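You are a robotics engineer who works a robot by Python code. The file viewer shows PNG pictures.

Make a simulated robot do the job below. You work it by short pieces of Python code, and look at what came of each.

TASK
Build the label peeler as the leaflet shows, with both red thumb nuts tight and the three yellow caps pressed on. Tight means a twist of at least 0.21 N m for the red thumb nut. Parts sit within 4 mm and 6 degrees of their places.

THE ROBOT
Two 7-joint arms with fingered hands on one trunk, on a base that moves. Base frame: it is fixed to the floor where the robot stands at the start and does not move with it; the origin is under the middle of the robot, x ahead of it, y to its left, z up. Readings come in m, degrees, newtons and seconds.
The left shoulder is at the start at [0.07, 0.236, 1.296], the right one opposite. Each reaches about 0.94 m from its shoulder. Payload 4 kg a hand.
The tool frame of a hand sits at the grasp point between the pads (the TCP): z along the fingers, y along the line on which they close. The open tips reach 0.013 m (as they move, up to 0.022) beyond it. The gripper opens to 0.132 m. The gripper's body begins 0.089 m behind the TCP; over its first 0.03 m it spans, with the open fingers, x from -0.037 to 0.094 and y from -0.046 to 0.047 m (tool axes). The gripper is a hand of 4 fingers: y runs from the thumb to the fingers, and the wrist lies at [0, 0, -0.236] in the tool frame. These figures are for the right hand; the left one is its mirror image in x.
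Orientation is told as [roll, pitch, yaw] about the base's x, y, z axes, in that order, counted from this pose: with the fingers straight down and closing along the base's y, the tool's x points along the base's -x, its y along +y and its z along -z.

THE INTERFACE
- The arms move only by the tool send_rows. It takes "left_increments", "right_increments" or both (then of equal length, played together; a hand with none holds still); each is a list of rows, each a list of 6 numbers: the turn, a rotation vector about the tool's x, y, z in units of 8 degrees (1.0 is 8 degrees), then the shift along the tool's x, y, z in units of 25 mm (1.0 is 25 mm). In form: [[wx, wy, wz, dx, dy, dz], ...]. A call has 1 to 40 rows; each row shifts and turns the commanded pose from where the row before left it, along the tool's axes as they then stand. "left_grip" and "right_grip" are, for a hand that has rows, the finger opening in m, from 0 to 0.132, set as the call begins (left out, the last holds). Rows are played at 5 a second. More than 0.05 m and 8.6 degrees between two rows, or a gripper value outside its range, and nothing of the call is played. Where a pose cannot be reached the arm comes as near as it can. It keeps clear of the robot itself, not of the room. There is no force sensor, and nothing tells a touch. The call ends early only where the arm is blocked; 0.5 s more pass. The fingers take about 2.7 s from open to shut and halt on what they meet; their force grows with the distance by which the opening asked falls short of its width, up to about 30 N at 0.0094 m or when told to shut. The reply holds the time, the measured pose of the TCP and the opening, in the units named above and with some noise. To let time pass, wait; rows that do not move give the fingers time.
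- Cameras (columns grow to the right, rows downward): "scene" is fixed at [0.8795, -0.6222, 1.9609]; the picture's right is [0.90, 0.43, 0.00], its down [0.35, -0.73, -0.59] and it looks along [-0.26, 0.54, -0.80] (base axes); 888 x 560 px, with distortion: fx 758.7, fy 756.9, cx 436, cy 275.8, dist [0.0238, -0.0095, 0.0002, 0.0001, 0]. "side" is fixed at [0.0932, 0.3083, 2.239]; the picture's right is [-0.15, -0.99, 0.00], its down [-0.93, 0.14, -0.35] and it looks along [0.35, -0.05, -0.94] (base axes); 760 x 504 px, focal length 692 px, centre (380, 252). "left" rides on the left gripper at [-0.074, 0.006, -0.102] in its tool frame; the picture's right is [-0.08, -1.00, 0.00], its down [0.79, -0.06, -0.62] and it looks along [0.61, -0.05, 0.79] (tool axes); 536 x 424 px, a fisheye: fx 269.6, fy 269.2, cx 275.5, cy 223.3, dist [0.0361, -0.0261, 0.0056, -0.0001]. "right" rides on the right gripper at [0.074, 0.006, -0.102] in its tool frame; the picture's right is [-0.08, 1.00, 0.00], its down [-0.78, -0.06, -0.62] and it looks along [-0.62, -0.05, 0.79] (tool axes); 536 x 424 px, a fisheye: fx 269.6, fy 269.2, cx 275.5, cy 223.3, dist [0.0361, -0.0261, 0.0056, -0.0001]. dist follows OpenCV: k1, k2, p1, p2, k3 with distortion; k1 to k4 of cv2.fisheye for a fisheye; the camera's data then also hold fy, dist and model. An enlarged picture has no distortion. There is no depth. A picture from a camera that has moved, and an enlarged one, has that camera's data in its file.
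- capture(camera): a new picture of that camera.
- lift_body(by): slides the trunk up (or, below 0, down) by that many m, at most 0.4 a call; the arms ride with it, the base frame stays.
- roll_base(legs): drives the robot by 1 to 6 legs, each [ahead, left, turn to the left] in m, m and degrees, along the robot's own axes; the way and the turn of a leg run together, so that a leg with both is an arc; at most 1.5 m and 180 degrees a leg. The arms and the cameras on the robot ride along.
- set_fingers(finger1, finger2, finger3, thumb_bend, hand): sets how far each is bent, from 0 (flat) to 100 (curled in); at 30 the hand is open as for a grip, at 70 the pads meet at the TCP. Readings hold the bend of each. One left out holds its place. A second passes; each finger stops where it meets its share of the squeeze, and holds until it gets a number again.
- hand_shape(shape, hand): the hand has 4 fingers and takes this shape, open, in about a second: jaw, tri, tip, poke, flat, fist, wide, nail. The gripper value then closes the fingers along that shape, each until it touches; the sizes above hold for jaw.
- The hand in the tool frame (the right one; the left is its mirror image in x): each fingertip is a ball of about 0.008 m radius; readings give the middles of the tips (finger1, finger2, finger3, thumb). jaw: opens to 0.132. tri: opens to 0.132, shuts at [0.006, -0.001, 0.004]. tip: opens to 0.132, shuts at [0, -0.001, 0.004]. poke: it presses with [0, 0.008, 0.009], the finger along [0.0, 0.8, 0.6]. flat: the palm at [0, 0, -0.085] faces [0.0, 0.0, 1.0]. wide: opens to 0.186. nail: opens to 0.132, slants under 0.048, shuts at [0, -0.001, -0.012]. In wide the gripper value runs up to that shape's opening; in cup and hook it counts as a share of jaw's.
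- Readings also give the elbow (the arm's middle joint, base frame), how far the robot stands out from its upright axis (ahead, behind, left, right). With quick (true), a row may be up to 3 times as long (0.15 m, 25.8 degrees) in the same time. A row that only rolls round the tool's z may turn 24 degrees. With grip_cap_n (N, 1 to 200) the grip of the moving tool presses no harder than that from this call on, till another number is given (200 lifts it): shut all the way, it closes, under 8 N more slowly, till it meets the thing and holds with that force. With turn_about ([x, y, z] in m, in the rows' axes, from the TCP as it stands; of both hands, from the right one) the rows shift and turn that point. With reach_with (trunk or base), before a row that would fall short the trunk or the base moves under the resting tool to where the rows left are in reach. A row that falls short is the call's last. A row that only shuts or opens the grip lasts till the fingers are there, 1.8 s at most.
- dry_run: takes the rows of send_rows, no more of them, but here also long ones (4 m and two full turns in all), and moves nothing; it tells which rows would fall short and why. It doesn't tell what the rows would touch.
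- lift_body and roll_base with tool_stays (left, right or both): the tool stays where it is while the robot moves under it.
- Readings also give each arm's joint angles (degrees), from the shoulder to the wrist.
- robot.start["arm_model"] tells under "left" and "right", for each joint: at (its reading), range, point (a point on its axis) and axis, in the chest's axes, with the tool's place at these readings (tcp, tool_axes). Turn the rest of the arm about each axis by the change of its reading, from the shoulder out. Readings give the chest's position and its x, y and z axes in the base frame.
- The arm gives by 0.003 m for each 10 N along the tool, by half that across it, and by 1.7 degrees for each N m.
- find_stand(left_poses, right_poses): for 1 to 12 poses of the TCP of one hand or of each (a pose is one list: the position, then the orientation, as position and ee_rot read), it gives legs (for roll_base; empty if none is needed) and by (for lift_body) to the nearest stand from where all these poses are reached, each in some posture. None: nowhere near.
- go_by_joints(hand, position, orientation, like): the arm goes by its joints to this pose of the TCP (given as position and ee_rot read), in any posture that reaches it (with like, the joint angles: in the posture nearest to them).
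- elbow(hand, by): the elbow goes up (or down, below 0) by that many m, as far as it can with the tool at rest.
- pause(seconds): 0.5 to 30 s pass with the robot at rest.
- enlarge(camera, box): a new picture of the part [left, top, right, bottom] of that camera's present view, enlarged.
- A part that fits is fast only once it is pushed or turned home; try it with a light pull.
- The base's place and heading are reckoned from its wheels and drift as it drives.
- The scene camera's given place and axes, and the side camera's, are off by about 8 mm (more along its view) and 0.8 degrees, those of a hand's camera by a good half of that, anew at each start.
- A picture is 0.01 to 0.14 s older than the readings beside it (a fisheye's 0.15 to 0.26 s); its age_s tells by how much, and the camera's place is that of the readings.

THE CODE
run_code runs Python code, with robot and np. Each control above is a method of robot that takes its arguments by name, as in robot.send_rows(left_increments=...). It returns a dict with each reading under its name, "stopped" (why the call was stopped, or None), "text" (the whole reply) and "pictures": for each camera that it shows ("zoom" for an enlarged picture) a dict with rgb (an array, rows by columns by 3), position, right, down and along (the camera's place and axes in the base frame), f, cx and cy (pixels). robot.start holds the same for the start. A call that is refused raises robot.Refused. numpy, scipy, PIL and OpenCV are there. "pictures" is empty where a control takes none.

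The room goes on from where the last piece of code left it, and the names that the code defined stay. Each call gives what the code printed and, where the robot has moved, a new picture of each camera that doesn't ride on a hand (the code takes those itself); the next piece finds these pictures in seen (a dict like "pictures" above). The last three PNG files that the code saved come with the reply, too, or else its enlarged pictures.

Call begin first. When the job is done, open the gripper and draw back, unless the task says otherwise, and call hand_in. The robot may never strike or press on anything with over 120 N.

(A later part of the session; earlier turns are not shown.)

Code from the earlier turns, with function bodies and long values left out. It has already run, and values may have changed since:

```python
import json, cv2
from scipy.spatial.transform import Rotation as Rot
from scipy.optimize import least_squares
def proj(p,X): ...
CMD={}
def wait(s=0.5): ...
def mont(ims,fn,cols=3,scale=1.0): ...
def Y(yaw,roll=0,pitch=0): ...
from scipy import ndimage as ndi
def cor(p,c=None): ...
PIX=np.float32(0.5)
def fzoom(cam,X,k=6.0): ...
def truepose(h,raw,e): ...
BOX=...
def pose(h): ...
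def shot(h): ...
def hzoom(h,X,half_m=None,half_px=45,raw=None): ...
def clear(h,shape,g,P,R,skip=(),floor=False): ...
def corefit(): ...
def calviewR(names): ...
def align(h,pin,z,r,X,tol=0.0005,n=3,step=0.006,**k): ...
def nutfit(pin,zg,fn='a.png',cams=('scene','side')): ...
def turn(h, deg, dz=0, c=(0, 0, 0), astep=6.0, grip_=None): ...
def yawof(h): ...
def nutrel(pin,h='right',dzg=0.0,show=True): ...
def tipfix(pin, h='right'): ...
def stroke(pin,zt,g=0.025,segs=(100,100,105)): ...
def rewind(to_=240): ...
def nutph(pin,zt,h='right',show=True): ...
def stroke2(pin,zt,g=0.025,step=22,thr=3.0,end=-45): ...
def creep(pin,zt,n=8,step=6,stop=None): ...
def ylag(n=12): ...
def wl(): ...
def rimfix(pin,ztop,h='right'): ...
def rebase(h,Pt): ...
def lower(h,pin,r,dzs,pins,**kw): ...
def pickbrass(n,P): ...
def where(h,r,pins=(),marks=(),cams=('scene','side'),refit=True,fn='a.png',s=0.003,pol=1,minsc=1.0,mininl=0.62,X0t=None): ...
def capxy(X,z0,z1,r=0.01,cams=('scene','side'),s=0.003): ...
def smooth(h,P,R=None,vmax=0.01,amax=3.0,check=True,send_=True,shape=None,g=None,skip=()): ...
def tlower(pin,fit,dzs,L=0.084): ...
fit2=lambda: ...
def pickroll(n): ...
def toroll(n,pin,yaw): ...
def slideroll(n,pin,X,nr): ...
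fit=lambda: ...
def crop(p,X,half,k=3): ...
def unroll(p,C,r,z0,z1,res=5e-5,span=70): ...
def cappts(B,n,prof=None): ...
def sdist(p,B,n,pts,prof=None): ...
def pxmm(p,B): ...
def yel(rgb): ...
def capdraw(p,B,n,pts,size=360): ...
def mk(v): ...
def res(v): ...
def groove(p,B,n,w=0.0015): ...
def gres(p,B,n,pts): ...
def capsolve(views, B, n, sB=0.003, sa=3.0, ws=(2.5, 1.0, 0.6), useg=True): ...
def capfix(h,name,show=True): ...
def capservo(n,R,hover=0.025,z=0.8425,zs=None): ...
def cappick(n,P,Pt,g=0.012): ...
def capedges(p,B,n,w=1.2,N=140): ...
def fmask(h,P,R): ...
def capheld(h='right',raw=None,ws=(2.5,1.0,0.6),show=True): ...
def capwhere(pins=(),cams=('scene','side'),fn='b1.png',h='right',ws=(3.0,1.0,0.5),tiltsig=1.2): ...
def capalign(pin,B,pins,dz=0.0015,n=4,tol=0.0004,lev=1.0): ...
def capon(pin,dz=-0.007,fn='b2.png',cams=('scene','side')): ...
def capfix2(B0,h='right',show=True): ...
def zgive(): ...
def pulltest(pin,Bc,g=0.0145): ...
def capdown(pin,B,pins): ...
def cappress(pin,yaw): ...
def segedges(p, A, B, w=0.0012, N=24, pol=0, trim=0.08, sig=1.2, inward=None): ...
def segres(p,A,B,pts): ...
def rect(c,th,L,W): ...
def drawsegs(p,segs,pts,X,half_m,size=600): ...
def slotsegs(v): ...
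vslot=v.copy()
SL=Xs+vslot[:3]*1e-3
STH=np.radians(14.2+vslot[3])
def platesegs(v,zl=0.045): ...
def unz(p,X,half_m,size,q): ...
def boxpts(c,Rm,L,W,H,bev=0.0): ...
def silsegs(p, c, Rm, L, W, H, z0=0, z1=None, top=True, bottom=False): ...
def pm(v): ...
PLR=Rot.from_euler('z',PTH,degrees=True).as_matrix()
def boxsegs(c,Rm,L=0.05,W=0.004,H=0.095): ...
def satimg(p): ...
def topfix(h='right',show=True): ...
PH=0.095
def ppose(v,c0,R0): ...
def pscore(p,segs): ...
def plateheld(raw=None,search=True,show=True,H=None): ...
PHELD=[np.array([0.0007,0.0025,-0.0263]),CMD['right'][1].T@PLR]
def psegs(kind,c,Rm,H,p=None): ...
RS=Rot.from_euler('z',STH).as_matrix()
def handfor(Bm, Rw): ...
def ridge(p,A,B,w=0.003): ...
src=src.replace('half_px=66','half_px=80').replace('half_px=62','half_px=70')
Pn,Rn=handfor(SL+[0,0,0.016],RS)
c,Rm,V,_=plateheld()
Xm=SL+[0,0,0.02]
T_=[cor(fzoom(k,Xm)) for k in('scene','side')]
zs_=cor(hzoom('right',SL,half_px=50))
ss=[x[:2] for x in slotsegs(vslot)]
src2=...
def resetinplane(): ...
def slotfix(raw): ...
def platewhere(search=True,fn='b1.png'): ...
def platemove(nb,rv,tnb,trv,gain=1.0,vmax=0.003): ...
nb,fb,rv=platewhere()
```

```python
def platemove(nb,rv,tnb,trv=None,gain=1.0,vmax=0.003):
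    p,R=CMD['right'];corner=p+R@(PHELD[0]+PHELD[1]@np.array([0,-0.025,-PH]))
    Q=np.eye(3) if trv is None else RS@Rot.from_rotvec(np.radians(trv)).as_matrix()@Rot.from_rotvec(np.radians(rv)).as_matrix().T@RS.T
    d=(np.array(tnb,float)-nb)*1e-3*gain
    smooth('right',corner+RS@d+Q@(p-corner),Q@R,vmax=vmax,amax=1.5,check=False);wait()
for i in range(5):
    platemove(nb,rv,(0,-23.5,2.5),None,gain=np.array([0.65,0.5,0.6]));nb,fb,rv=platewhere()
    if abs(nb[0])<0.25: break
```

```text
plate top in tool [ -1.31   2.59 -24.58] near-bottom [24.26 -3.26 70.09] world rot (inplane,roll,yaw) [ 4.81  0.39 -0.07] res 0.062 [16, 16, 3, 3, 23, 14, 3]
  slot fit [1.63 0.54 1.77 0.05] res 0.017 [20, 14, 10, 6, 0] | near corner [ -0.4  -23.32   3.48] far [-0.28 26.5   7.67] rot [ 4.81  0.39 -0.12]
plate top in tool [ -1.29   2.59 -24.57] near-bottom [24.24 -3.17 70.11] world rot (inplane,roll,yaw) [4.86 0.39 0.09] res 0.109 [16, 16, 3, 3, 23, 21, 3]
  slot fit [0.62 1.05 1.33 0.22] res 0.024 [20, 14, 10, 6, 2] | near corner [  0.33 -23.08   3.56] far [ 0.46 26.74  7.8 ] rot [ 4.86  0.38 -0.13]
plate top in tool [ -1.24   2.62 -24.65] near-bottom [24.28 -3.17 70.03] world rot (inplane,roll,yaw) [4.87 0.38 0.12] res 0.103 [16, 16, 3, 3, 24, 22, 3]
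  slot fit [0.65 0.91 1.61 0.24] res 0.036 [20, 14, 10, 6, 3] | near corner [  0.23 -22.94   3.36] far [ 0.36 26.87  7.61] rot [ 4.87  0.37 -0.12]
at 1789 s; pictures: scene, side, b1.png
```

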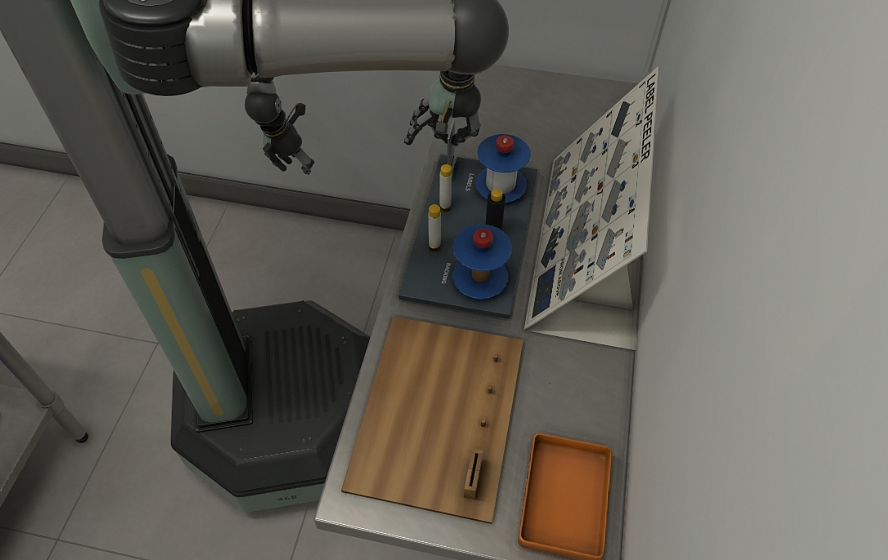

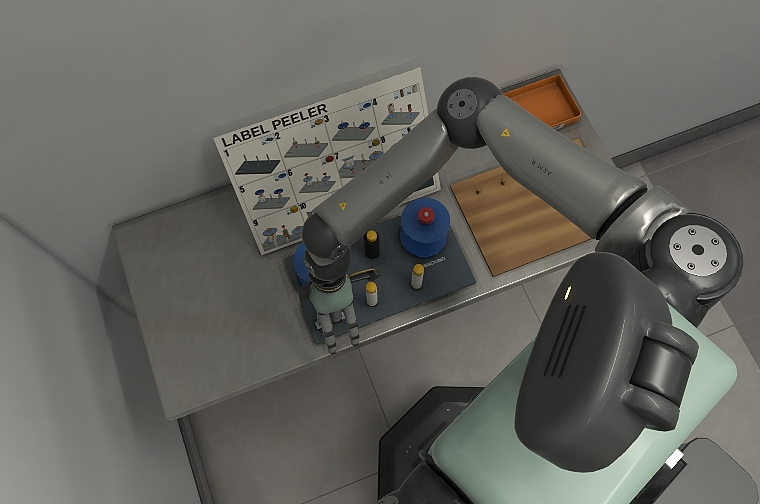

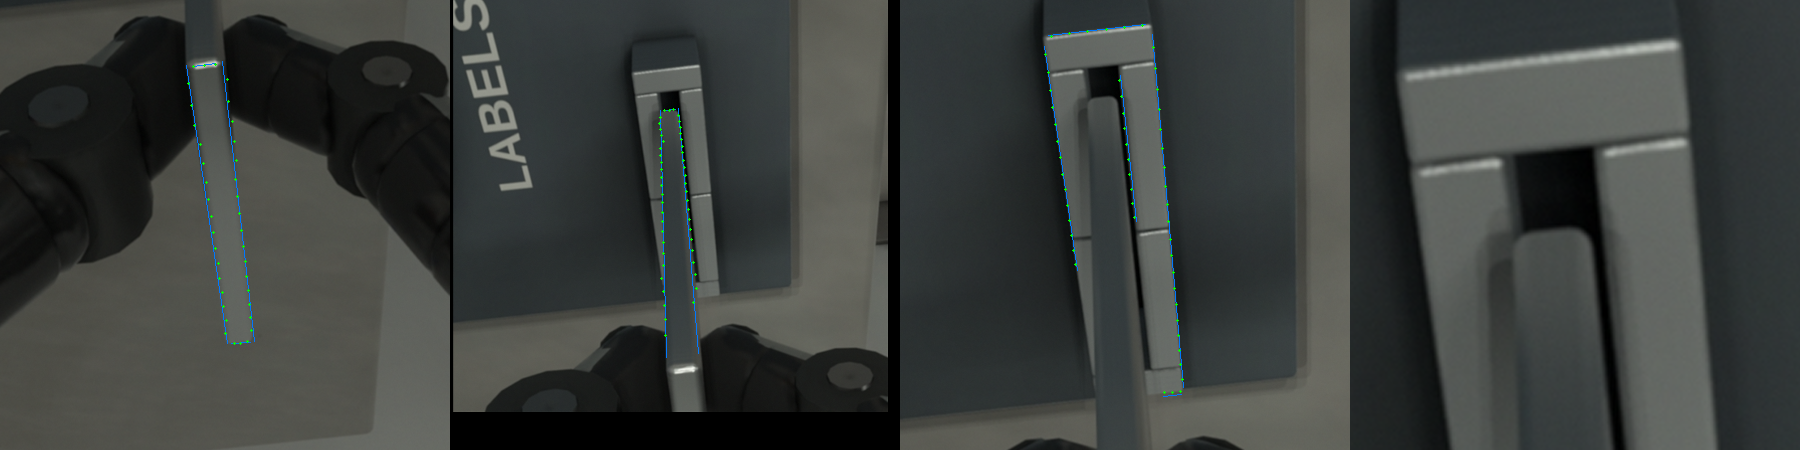

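```python
for i in range(6):
    z_before=nb[2]
    if abs(nb[0])>0.45 and -0.5<nb[2]<2.0: tgt=(0,-23.6,nb[2])
    else: tgt=(0,-23.6,nb[2]-1.5)
    platemove(nb,rv,tgt,None,gain=np.array([0.5,0.4,1.0]),vmax=0.001);nb,fb,rv=platewhere()
    if nb[2]<-1.8: break
    if PHELD[0][2]<-0.0258: print('rides up');break
```

```text
plate top in tool [ -1.25   2.62 -24.6 ] near-bottom [24.28 -3.31 70.07] world rot (inplane,roll,yaw) [ 4.91  0.24 -0.16] res 0.077 [16, 16, 3, 3, 23, 18, 3]
  slot fit [0.52 0.28 0.54 0.23] res 0.041 [20, 14, 10, 6, 3] | near corner [  0.02 -23.65   1.62] far [ 0.37 26.17  5.9 ] rot [ 4.91  0.23 -0.39]
plate top in tool [ -1.25   2.63 -24.63] near-bottom [24.28 -3.29 70.04] world rot (inplane,roll,yaw) [ 4.89  0.27 -0.09] res 0.077 [16, 16, 3, 3, 23, 17, 3]
  slot fit [1.84 0.09 0.9  0.06] res 0.030 [20, 14, 10, 6, 2] | near corner [ -0.12 -23.12  -0.34] far [ 0.03 26.7   3.92] rot [ 4.89  0.27 -0.15]
plate top in tool [ -1.27   2.62 -24.61] near-bottom [24.25 -3.28 70.07] world rot (inplane,roll,yaw) [4.87 0.25 0.01] res 0.085 [16, 16, 3, 3, 23, 16, 3]
  slot fit [ 1.33 -0.68  2.33  0.13] res 0.022 [20, 14, 10, 6, 0] | near corner [ -0.37 -22.63  -2.32] far [-0.26 27.19  1.93] rot [ 4.87  0.25 -0.12]
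at 1794 s; pictures: scene, side, b1.png
```

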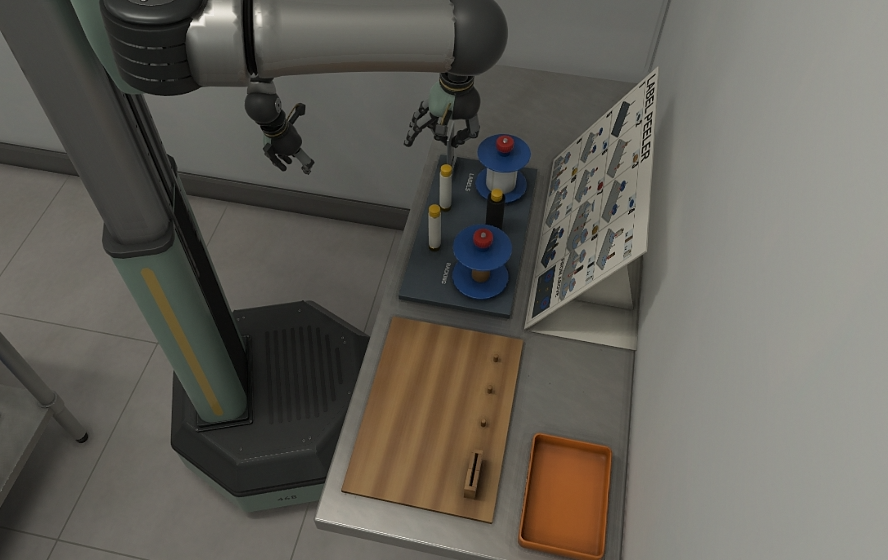

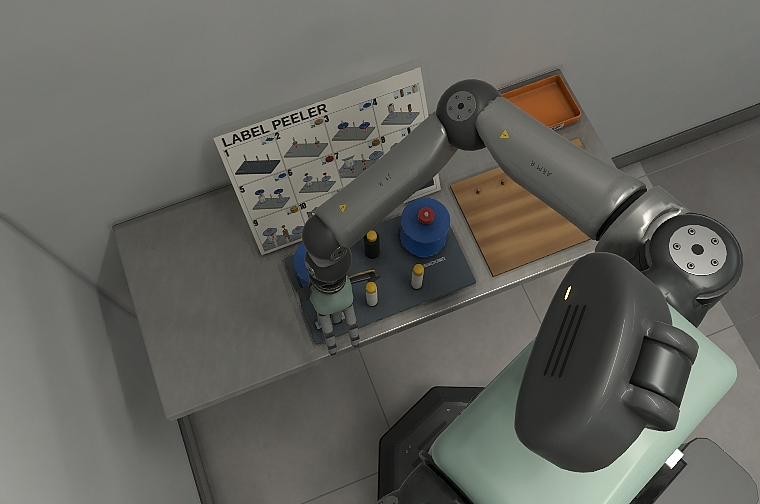

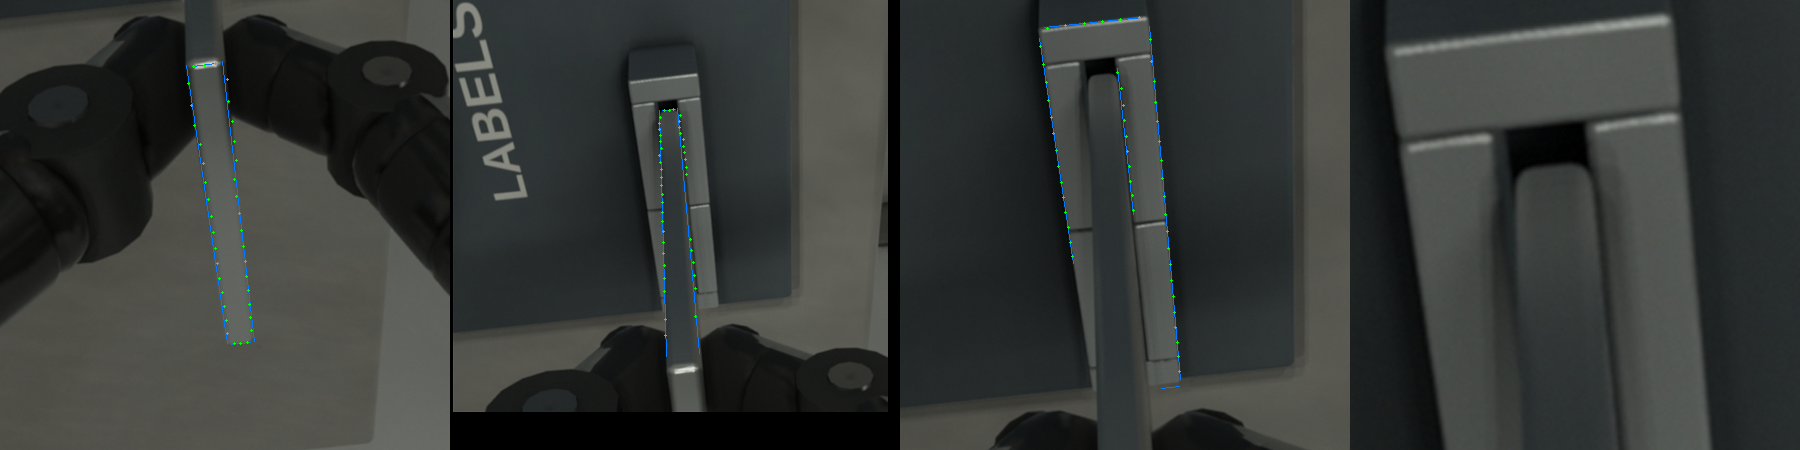

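```python
nb,fb,rv=platewhere()
print(PHELD[0],zgive())
a=fzoom('scene',SL+np.array([0,0,0.03]),0.07) if False else None
import inspect
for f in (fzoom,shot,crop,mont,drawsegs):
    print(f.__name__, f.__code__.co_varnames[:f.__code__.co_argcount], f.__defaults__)
```

```text
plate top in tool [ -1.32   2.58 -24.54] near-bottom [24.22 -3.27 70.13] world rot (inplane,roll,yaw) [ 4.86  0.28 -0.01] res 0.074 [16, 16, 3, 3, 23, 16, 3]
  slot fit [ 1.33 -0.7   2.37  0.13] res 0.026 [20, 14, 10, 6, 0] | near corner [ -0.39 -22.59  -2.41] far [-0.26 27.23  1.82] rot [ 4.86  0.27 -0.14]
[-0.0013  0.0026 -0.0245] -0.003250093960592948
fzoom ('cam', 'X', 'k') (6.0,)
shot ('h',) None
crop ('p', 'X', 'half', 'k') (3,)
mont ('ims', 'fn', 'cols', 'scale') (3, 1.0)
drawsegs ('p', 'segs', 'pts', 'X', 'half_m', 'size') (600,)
at 1794 s; pictures: b1.png
```

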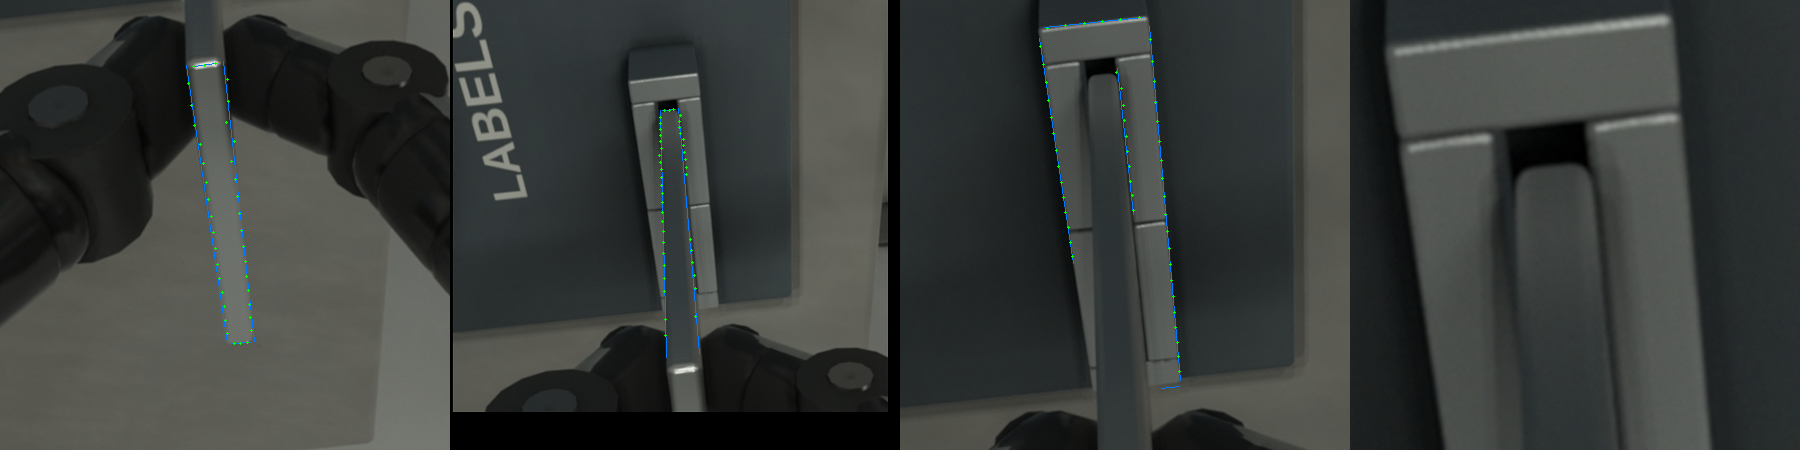

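```python
g0=zgive();print('give',g0, pose('right')[0]-CMD['right'][0])
platemove(nb,rv,(-0.1,-24.9,-2.7),None,gain=0.9,vmax=0.002)
nb,fb,rv=platewhere(search=False)
print(zgive(),pose('right')[0]-CMD['right'][0])
```

```text
give -0.003250093960592948 [ 0.0007 -0.0002 -0.0033]
plate top in tool [ -1.11   2.65 -24.79] near-bottom [24.57 -3.19 69.85] world rot (inplane,roll,yaw) [ 4.77  0.38 -0.14] res 0.105 [16, 16, 3, 3, 22, 24, 3]
  slot fit [1.47 0.65 2.54 0.17] res 0.031 [20, 14, 10, 6, 2] | near corner [ -0.07 -25.19  -2.21] far [ 0.21 24.64  1.95] rot [ 4.78  0.38 -0.3 ]
-0.003493297598776035 [ 0.0014  0.0008 -0.0035]
at 1796 s; pictures: scene, side, b1.png
```

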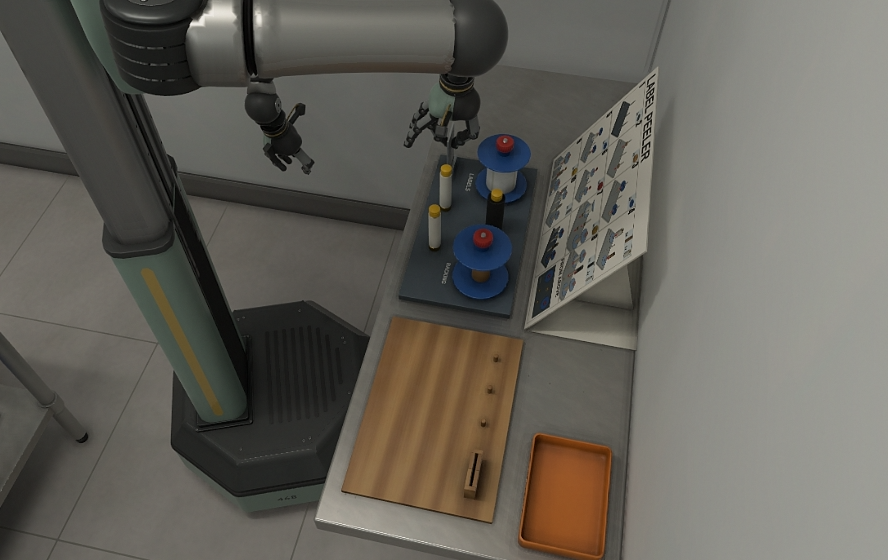

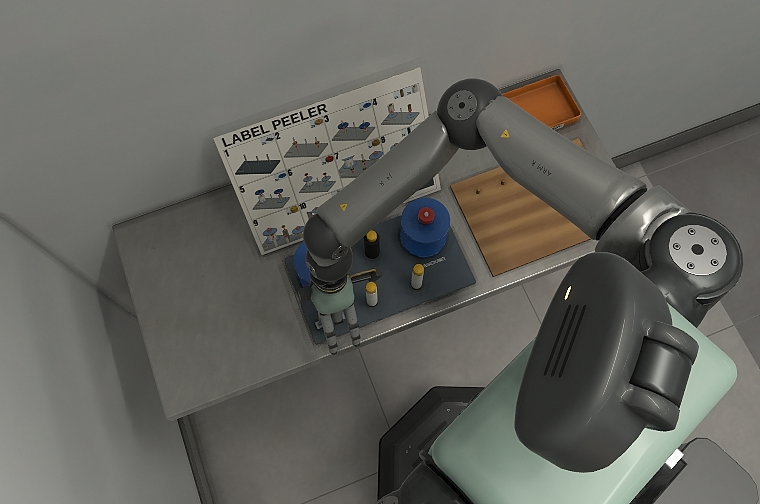

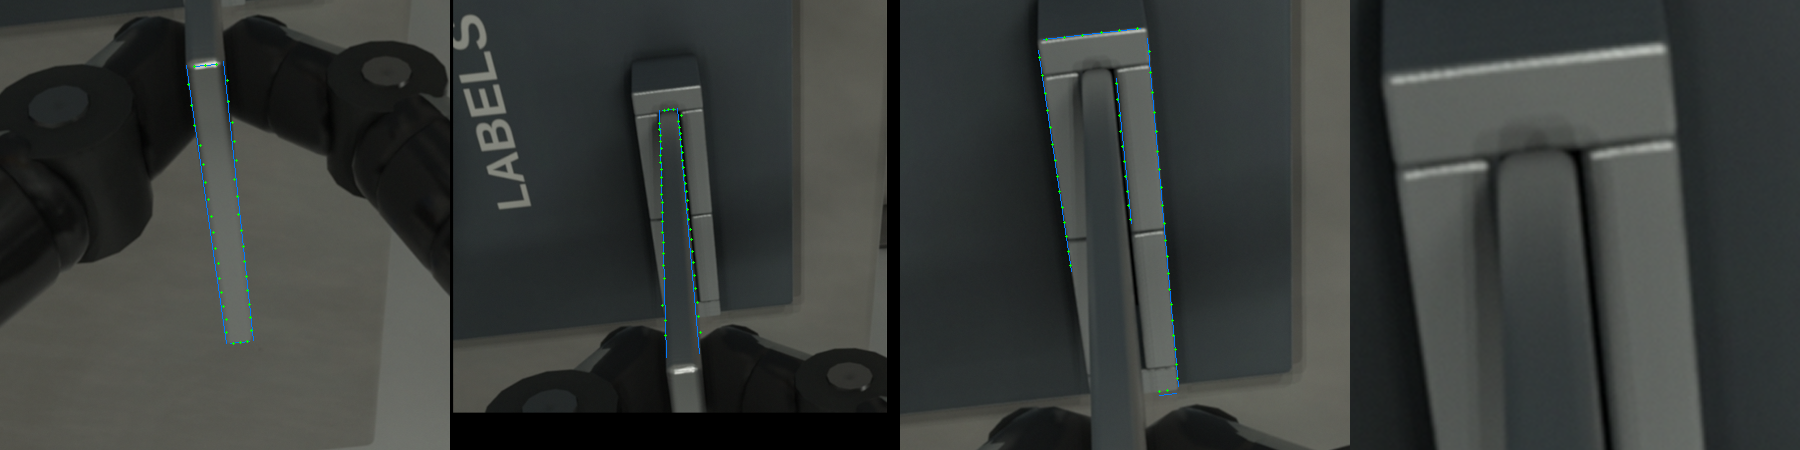

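```python
platemove(nb,rv,(0.0,-25.1,-2.6),(2.2,0.2,0),gain=0.8,vmax=0.002)
nb,fb,rv=platewhere(search=False)
print(zgive(),pose('right')[0]-CMD['right'][0])
```

```text
plate top in tool [ -1.08   2.6  -24.77] near-bottom [24.55 -3.15 69.89] world rot (inplane,roll,yaw) [2.6  0.14 0.5 ] res 0.113 [16, 16, 3, 3, 23, 22, 3]
  slot fit [ 1.15 -0.61  2.11  0.13] res 0.031 [20, 14, 10, 6, 0] | near corner [  0.44 -24.96  -2.8 ] far [ 0.12 24.99 -0.52] rot [2.6  0.13 0.37]
-0.0029005601063819553 [ 0.0011  0.0004 -0.0029]
at 1798 s; pictures: scene, side, b1.png
```

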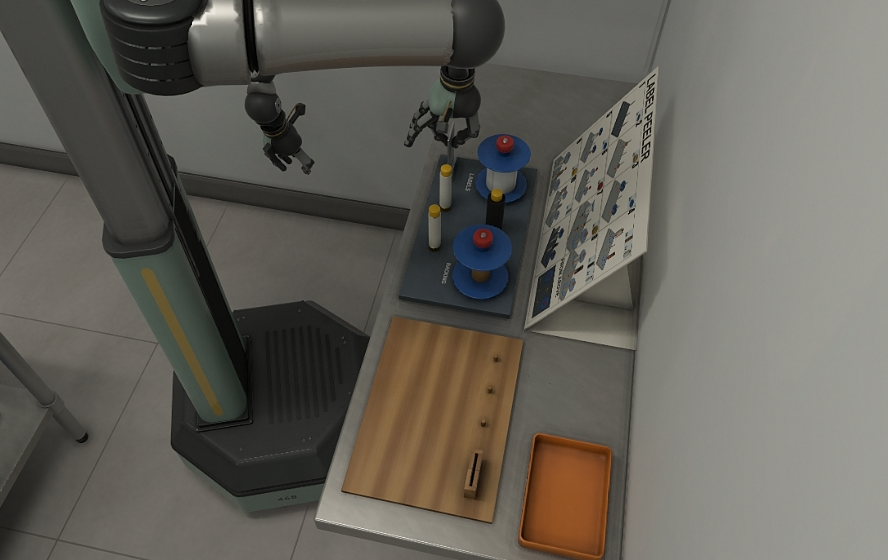

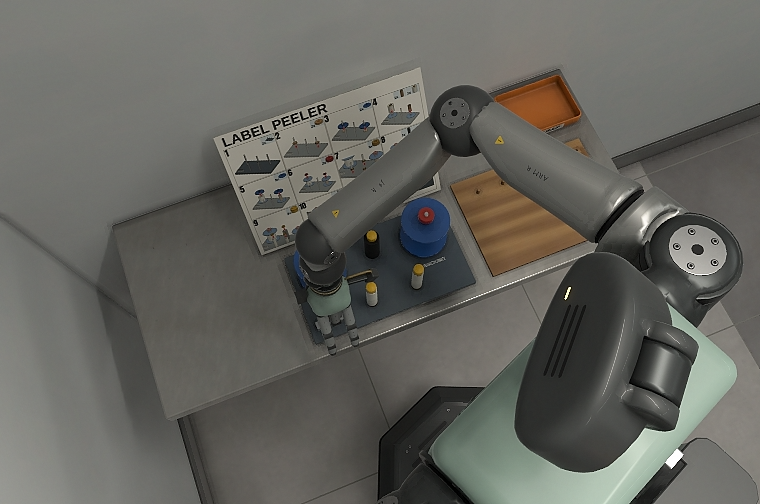

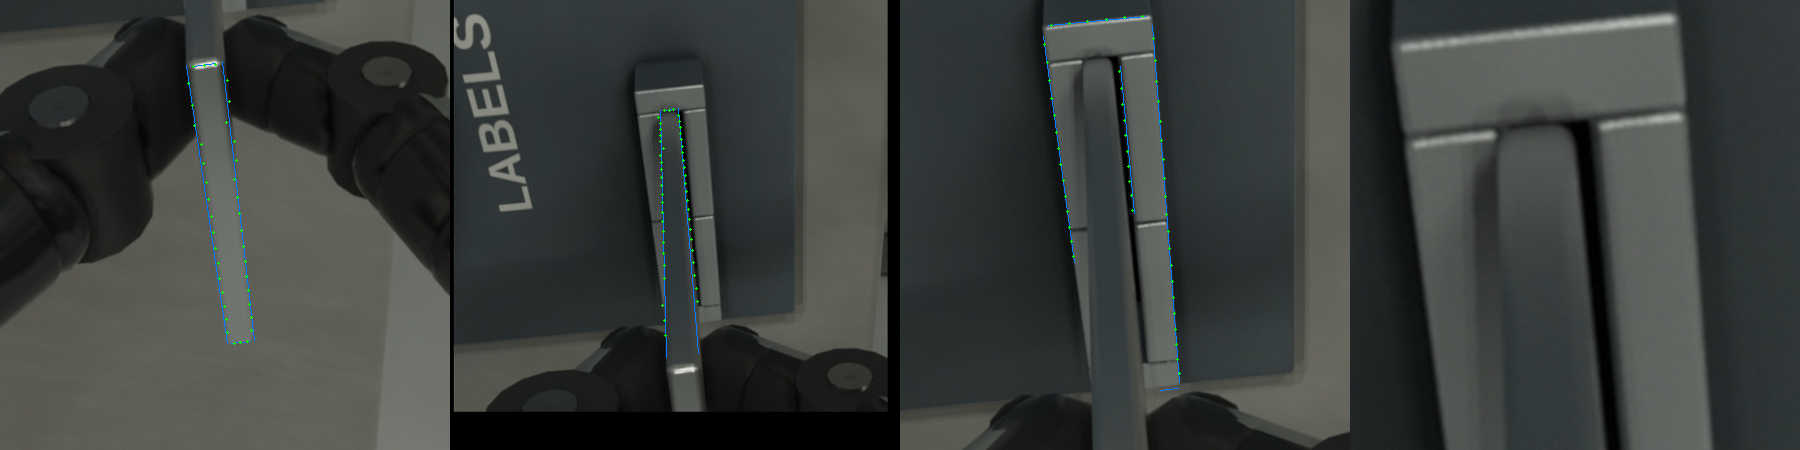

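```python
platemove(nb,rv,(0.05,-25.05,-3.0),(0.3,0.1,0),gain=0.7,vmax=0.002)
nb,fb,rv=platewhere(search=False)
print(zgive(),pose('right')[0]-CMD['right'][0])
```

```text
plate top in tool [ -0.9    2.59 -24.95] near-bottom [24.83 -3.12 69.68] world rot (inplane,roll,yaw) [ 0.24  0.21 -0.09] res 0.109 [16, 16, 3, 3, 23, 22, 3]
  slot fit [0.91 0.47 1.03 0.17] res 0.032 [20, 14, 10, 6, 3] | near corner [  0.35 -25.35  -1.42] far [ 0.58 24.65 -1.21] rot [ 0.24  0.21 -0.26]
-0.0028443659385907205 [ 0.003   0.0002 -0.0028]
at 1799 s; pictures: scene, side, b1.png
```

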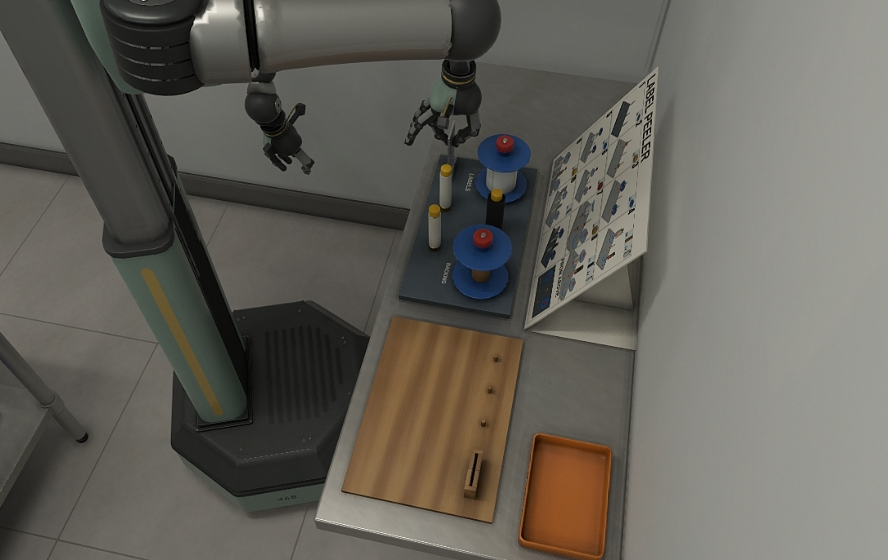

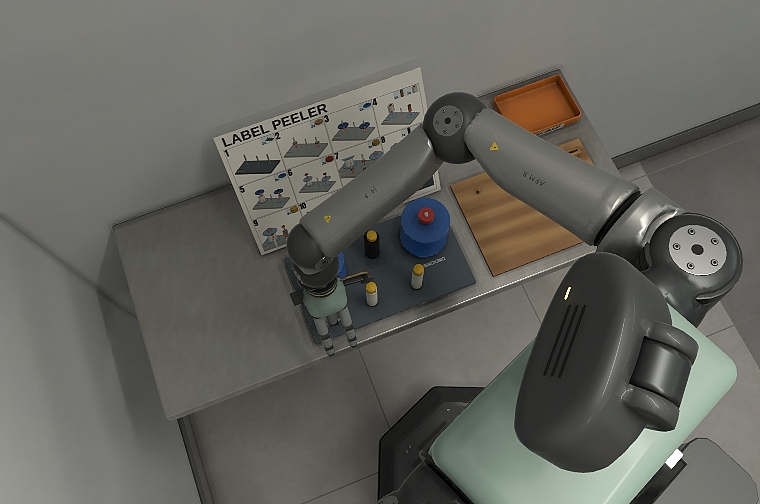

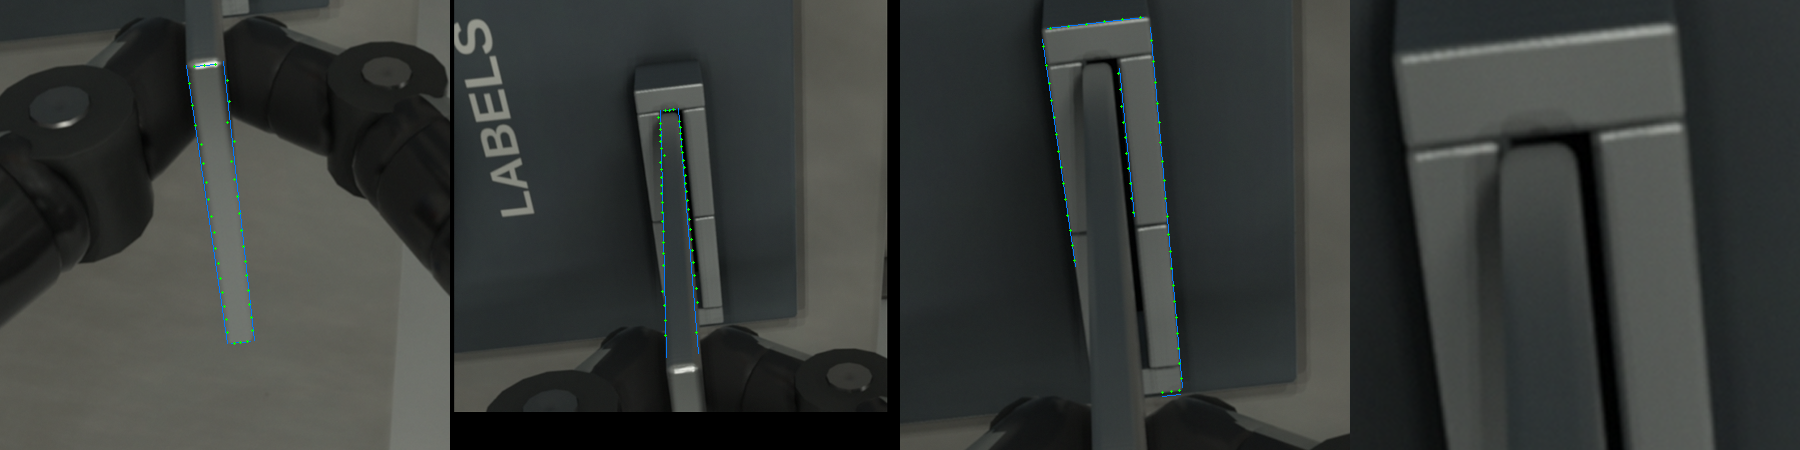

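```python
platemove(nb,rv,(0.0,-25.25,nb[2]-0.2),None,gain=1.0,vmax=0.002)
nb,fb,rv=platewhere(search=False,fn=None)
print(zgive(),pose('right')[0]-CMD['right'][0])
platemove(nb,rv,(nb[0]*0.5,nb[1],nb[2]-2.5),None,gain=1.0,vmax=0.001)
nb,fb,rv=platewhere(search=False)
print(zgive(),pose('right')[0]-CMD['right'][0],pose('right')[0])
```

```text
plate top in tool [ -1.06   2.58 -24.72] near-bottom [24.36 -3.26 69.99] world rot (inplane,roll,yaw) [ 0.55  0.15 -0.09] res 0.068 [16, 16, 3, 3, 24, 18, 3]
  slot fit [1.24 0.47 2.3  0.09] res 0.020 [20, 14, 10, 6, 0] | near corner [ -0.36 -24.94  -3.28] far [-0.2  25.05 -2.8 ] rot [ 0.55  0.15 -0.18]
-0.0026443659385907425 [ 0.0014 -0.0003 -0.0026]
plate top in tool [ -1.06   2.5  -24.77] near-bottom [24.43 -3.01 69.94] world rot (inplane,roll,yaw) [0.54 0.4  0.04] res 0.076 [16, 16, 3, 3, 21, 20, 3]
  slot fit [0.32 1.3  0.64 0.36] res 0.061 [20, 14, 10, 6, 3] | near corner [ -0.19 -24.68  -3.53] far [ 0.1  25.32 -3.06] rot [ 0.54  0.4  -0.32]
-0.0020443659385908086 [ 0.0007 -0.0006 -0.002 ] [0.4642 0.3562 0.9374]
at 1803 s; pictures: scene, side, b1.png
```

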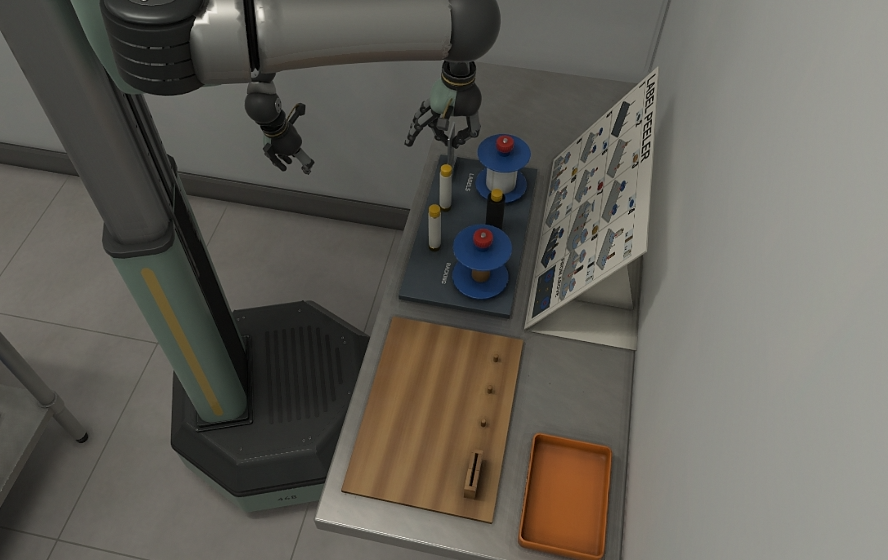

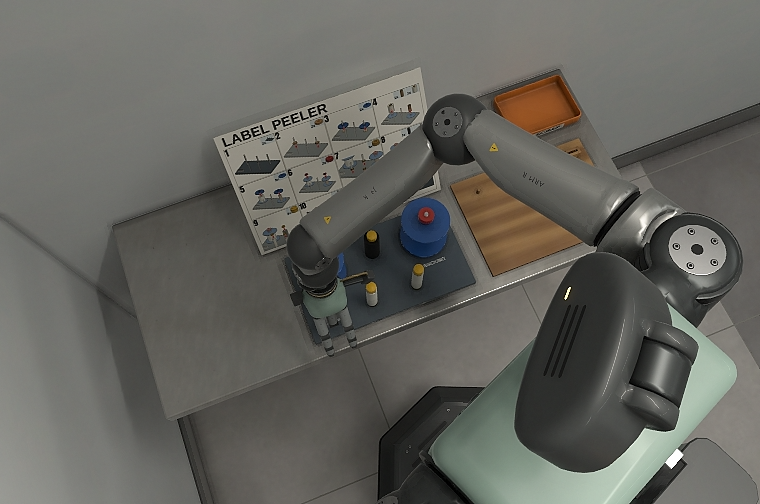

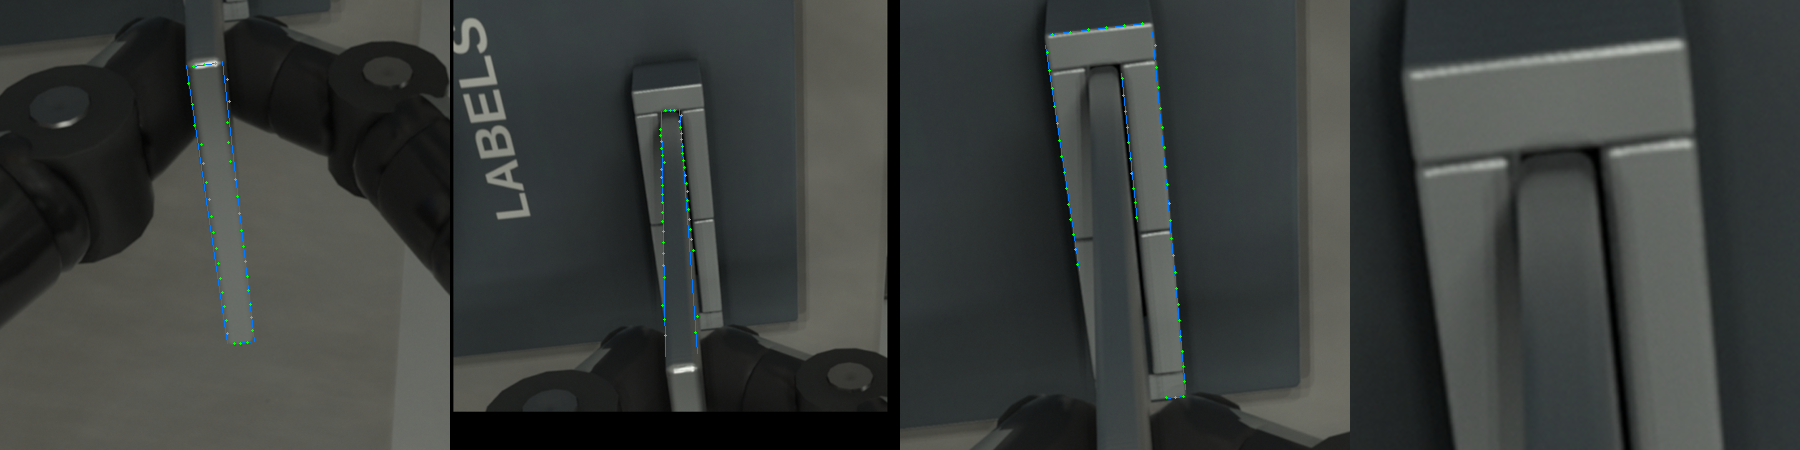

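```python
for i in range(2):
    p,R=CMD['right'];smooth('right',p+np.array([0,0,-0.003]),R,vmax=0.001,check=False);wait()
    nb,fb,rv=platewhere(search=False)
    print(zgive(),pose('right')[0]-CMD['right'][0],pose('right')[0])
    if PHELD[0][2]<-0.0258 or zgive()>-0.0005: print('resistance');break
```

```text
plate top in tool [  2.76   2.98 -28.76] near-bottom [33.27 -2.46 64.45] world rot (inplane,roll,yaw) [-2.51  0.1  -0.67] res 0.060 [13, 14, 3, 3, 18, 19, 0]
  slot fit [ 1.75 -0.01  2.44  0.11] res 0.018 [20, 14, 10, 6, 0] | near corner [ -1.15 -33.43  -3.65] far [-0.48 16.51 -5.84] rot [-2.51  0.1  -0.78]
-0.003944365938590821 [ 0.0012  0.0003 -0.0039] [0.4647 0.3571 0.9325]
resistance
at 1805 s; pictures: scene, side, b1.png
```

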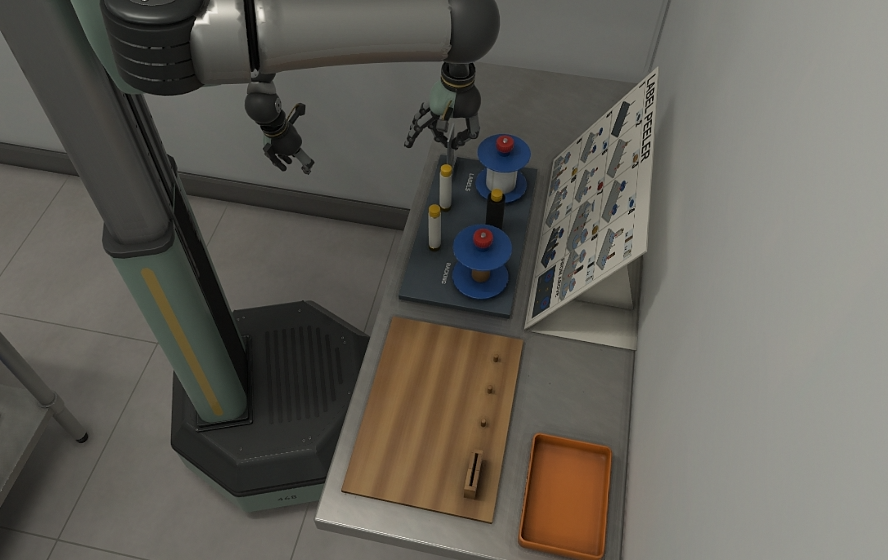

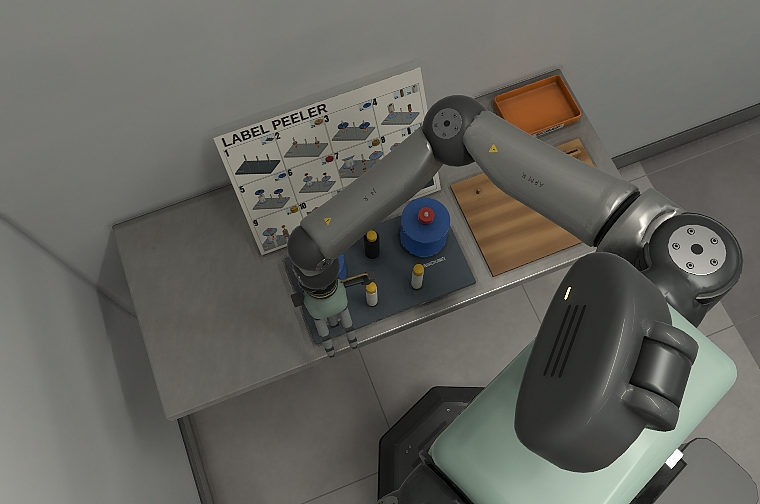

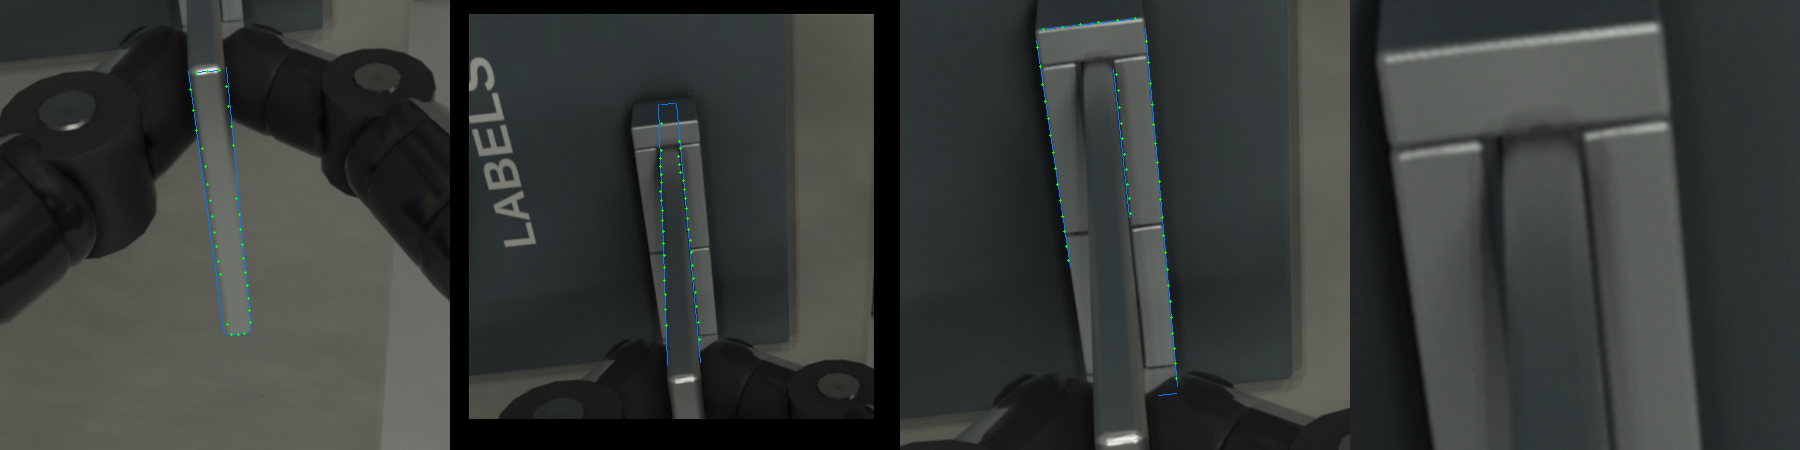

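```python
PH0=[np.array([-0.00106,0.00255,-0.02475]),np.array([[-0.0104, -0.9999, -0.0054],[-0.9982,  0.01  ,  0.0595],[-0.0594,  0.006 , -0.9982]])]
PHELD[0],PHELD[1]=PH0[0].copy(),PH0[1].copy()
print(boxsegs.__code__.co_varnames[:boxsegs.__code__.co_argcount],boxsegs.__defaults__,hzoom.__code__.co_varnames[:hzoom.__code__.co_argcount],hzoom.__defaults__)
def plateover(fn='b1.png'):
    raw=shot('right');p,R=pose('right');c=p+R@PH0[0];Rm=R@PH0[1]
    segs=[s[:2] for s in boxsegs(c,Rm,H=PH)]
    z1=hzoom('right',c,3.0) if False else None
    return raw,c,Rm,segs
raw,c,Rm,segs=plateover()
print(type(raw),raw.keys() if isinstance(raw,dict) else None)
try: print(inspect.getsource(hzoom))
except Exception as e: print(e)
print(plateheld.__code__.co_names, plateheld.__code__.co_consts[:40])
```

```text
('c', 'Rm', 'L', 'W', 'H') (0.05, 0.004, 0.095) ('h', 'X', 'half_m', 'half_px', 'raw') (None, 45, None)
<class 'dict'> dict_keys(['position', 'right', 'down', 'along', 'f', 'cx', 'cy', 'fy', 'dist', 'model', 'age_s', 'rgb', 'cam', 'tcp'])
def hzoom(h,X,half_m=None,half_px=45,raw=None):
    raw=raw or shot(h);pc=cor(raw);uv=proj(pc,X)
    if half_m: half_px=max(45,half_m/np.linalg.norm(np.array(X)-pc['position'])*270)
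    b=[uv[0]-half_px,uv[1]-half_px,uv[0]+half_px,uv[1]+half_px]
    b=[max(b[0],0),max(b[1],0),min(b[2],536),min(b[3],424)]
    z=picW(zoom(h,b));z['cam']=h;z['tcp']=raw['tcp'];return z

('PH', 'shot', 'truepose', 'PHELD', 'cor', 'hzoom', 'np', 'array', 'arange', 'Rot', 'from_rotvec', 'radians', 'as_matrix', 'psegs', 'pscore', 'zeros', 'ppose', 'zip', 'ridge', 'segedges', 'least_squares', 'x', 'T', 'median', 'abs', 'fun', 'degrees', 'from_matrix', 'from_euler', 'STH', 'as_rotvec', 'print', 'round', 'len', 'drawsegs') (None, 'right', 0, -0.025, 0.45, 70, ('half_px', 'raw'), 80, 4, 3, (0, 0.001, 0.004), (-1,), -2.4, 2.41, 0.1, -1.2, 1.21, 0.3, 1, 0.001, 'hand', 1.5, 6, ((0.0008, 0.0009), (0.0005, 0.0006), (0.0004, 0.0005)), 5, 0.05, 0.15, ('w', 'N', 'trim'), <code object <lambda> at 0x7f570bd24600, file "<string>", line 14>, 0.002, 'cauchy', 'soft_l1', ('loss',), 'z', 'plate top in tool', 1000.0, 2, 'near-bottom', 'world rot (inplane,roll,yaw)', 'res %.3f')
at 1805 s; pictures: none, as the robot has not moved
```

```python
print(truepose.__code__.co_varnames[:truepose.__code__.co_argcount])
def plateover(fn='b1.png'):
    raw=shot('right');p,R=truepose(raw) if truepose.__code__.co_varnames[0] in('raw','p','pic') else truepose('right')
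    c=p+R@PH0[0];Rm=R@PH0[1]
    segs=[s[:2] for s in boxsegs(c,Rm,H=PH)]
    z1=cor(hzoom('right',c,half_px=90,raw=raw));z2=cor(hzoom('right',SL+np.array([0,0,0.015]),half_px=80,raw=raw))
    mont([drawsegs(z1,segs,[],c,0.032,600),drawsegs(z2,segs,[],SL+np.array([0,0,0.015]),0.05,600)],fn,2)
    return c,Rm
try:
    c,Rm=plateover();print(c,c-Rm[:,2]*PH)
except Exception as e:
    import traceback;traceback.print_exc()
```

```text
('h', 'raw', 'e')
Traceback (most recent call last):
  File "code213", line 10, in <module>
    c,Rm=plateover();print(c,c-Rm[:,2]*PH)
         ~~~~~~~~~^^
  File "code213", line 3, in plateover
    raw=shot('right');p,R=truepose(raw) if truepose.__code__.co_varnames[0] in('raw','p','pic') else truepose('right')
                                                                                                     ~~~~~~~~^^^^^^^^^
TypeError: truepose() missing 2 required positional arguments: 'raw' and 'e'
at 1805 s; pictures: none, as the robot has not moved
```

```python
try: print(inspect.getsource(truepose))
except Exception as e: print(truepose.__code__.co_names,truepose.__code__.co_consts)
print(raw['tcp'])
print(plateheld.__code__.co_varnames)
import dis
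ins=list(dis.get_instructions(plateheld))[:40]
print([(i.opname,i.argval) for i in ins])
```

```text
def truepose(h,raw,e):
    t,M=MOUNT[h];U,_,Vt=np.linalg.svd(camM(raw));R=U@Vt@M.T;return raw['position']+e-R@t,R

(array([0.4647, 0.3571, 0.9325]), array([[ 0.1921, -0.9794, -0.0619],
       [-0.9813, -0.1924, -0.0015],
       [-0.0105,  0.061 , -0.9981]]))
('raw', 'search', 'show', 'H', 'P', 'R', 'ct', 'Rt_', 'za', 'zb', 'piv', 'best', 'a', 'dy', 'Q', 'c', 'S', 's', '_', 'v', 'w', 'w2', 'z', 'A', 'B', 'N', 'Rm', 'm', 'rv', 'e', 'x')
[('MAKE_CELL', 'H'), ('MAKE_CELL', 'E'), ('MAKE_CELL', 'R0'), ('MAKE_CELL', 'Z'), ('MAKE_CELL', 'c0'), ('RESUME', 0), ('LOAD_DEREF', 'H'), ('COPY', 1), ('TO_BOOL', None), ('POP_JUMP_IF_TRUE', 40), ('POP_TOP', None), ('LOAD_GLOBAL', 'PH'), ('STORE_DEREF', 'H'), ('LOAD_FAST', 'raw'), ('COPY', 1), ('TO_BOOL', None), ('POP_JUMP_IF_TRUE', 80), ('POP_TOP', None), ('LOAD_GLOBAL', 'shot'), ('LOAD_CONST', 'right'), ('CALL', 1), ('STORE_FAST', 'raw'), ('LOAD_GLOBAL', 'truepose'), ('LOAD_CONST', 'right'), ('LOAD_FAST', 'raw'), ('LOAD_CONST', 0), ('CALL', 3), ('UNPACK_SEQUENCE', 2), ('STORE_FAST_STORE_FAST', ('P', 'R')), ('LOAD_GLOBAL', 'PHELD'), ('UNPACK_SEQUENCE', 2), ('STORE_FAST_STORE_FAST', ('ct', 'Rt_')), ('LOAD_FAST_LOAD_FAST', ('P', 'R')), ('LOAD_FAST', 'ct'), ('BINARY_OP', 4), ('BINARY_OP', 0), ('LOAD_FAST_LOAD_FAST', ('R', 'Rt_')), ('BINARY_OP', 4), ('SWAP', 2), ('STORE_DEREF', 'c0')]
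at 1805 s; pictures: none, as the robot has not moved
```

```python
def plateover(fn='b1.png'):
    raw=shot('right');p,R=truepose('right',raw,0)
    c=p+R@PH0[0];Rm=R@PH0[1]
    segs=[s[:2] for s in boxsegs(c,Rm,H=PH)]
    z1=cor(hzoom('right',c,half_px=90,raw=raw));z2=cor(hzoom('right',SL+np.array([0,0,0.015]),half_px=80,raw=raw))
    mont([drawsegs(z1,segs,[],c,0.032,600),drawsegs(z2,segs,[],SL+np.array([0,0,0.015]),0.05,600)],fn,2)
    return c,Rm
c,Rm=plateover();print(c,c-Rm[:,2]*PH)
```

```text
[0.4643 0.3569 0.9576] [0.4641 0.3578 0.8626]
at 1805 s; pictures: b1.png
```

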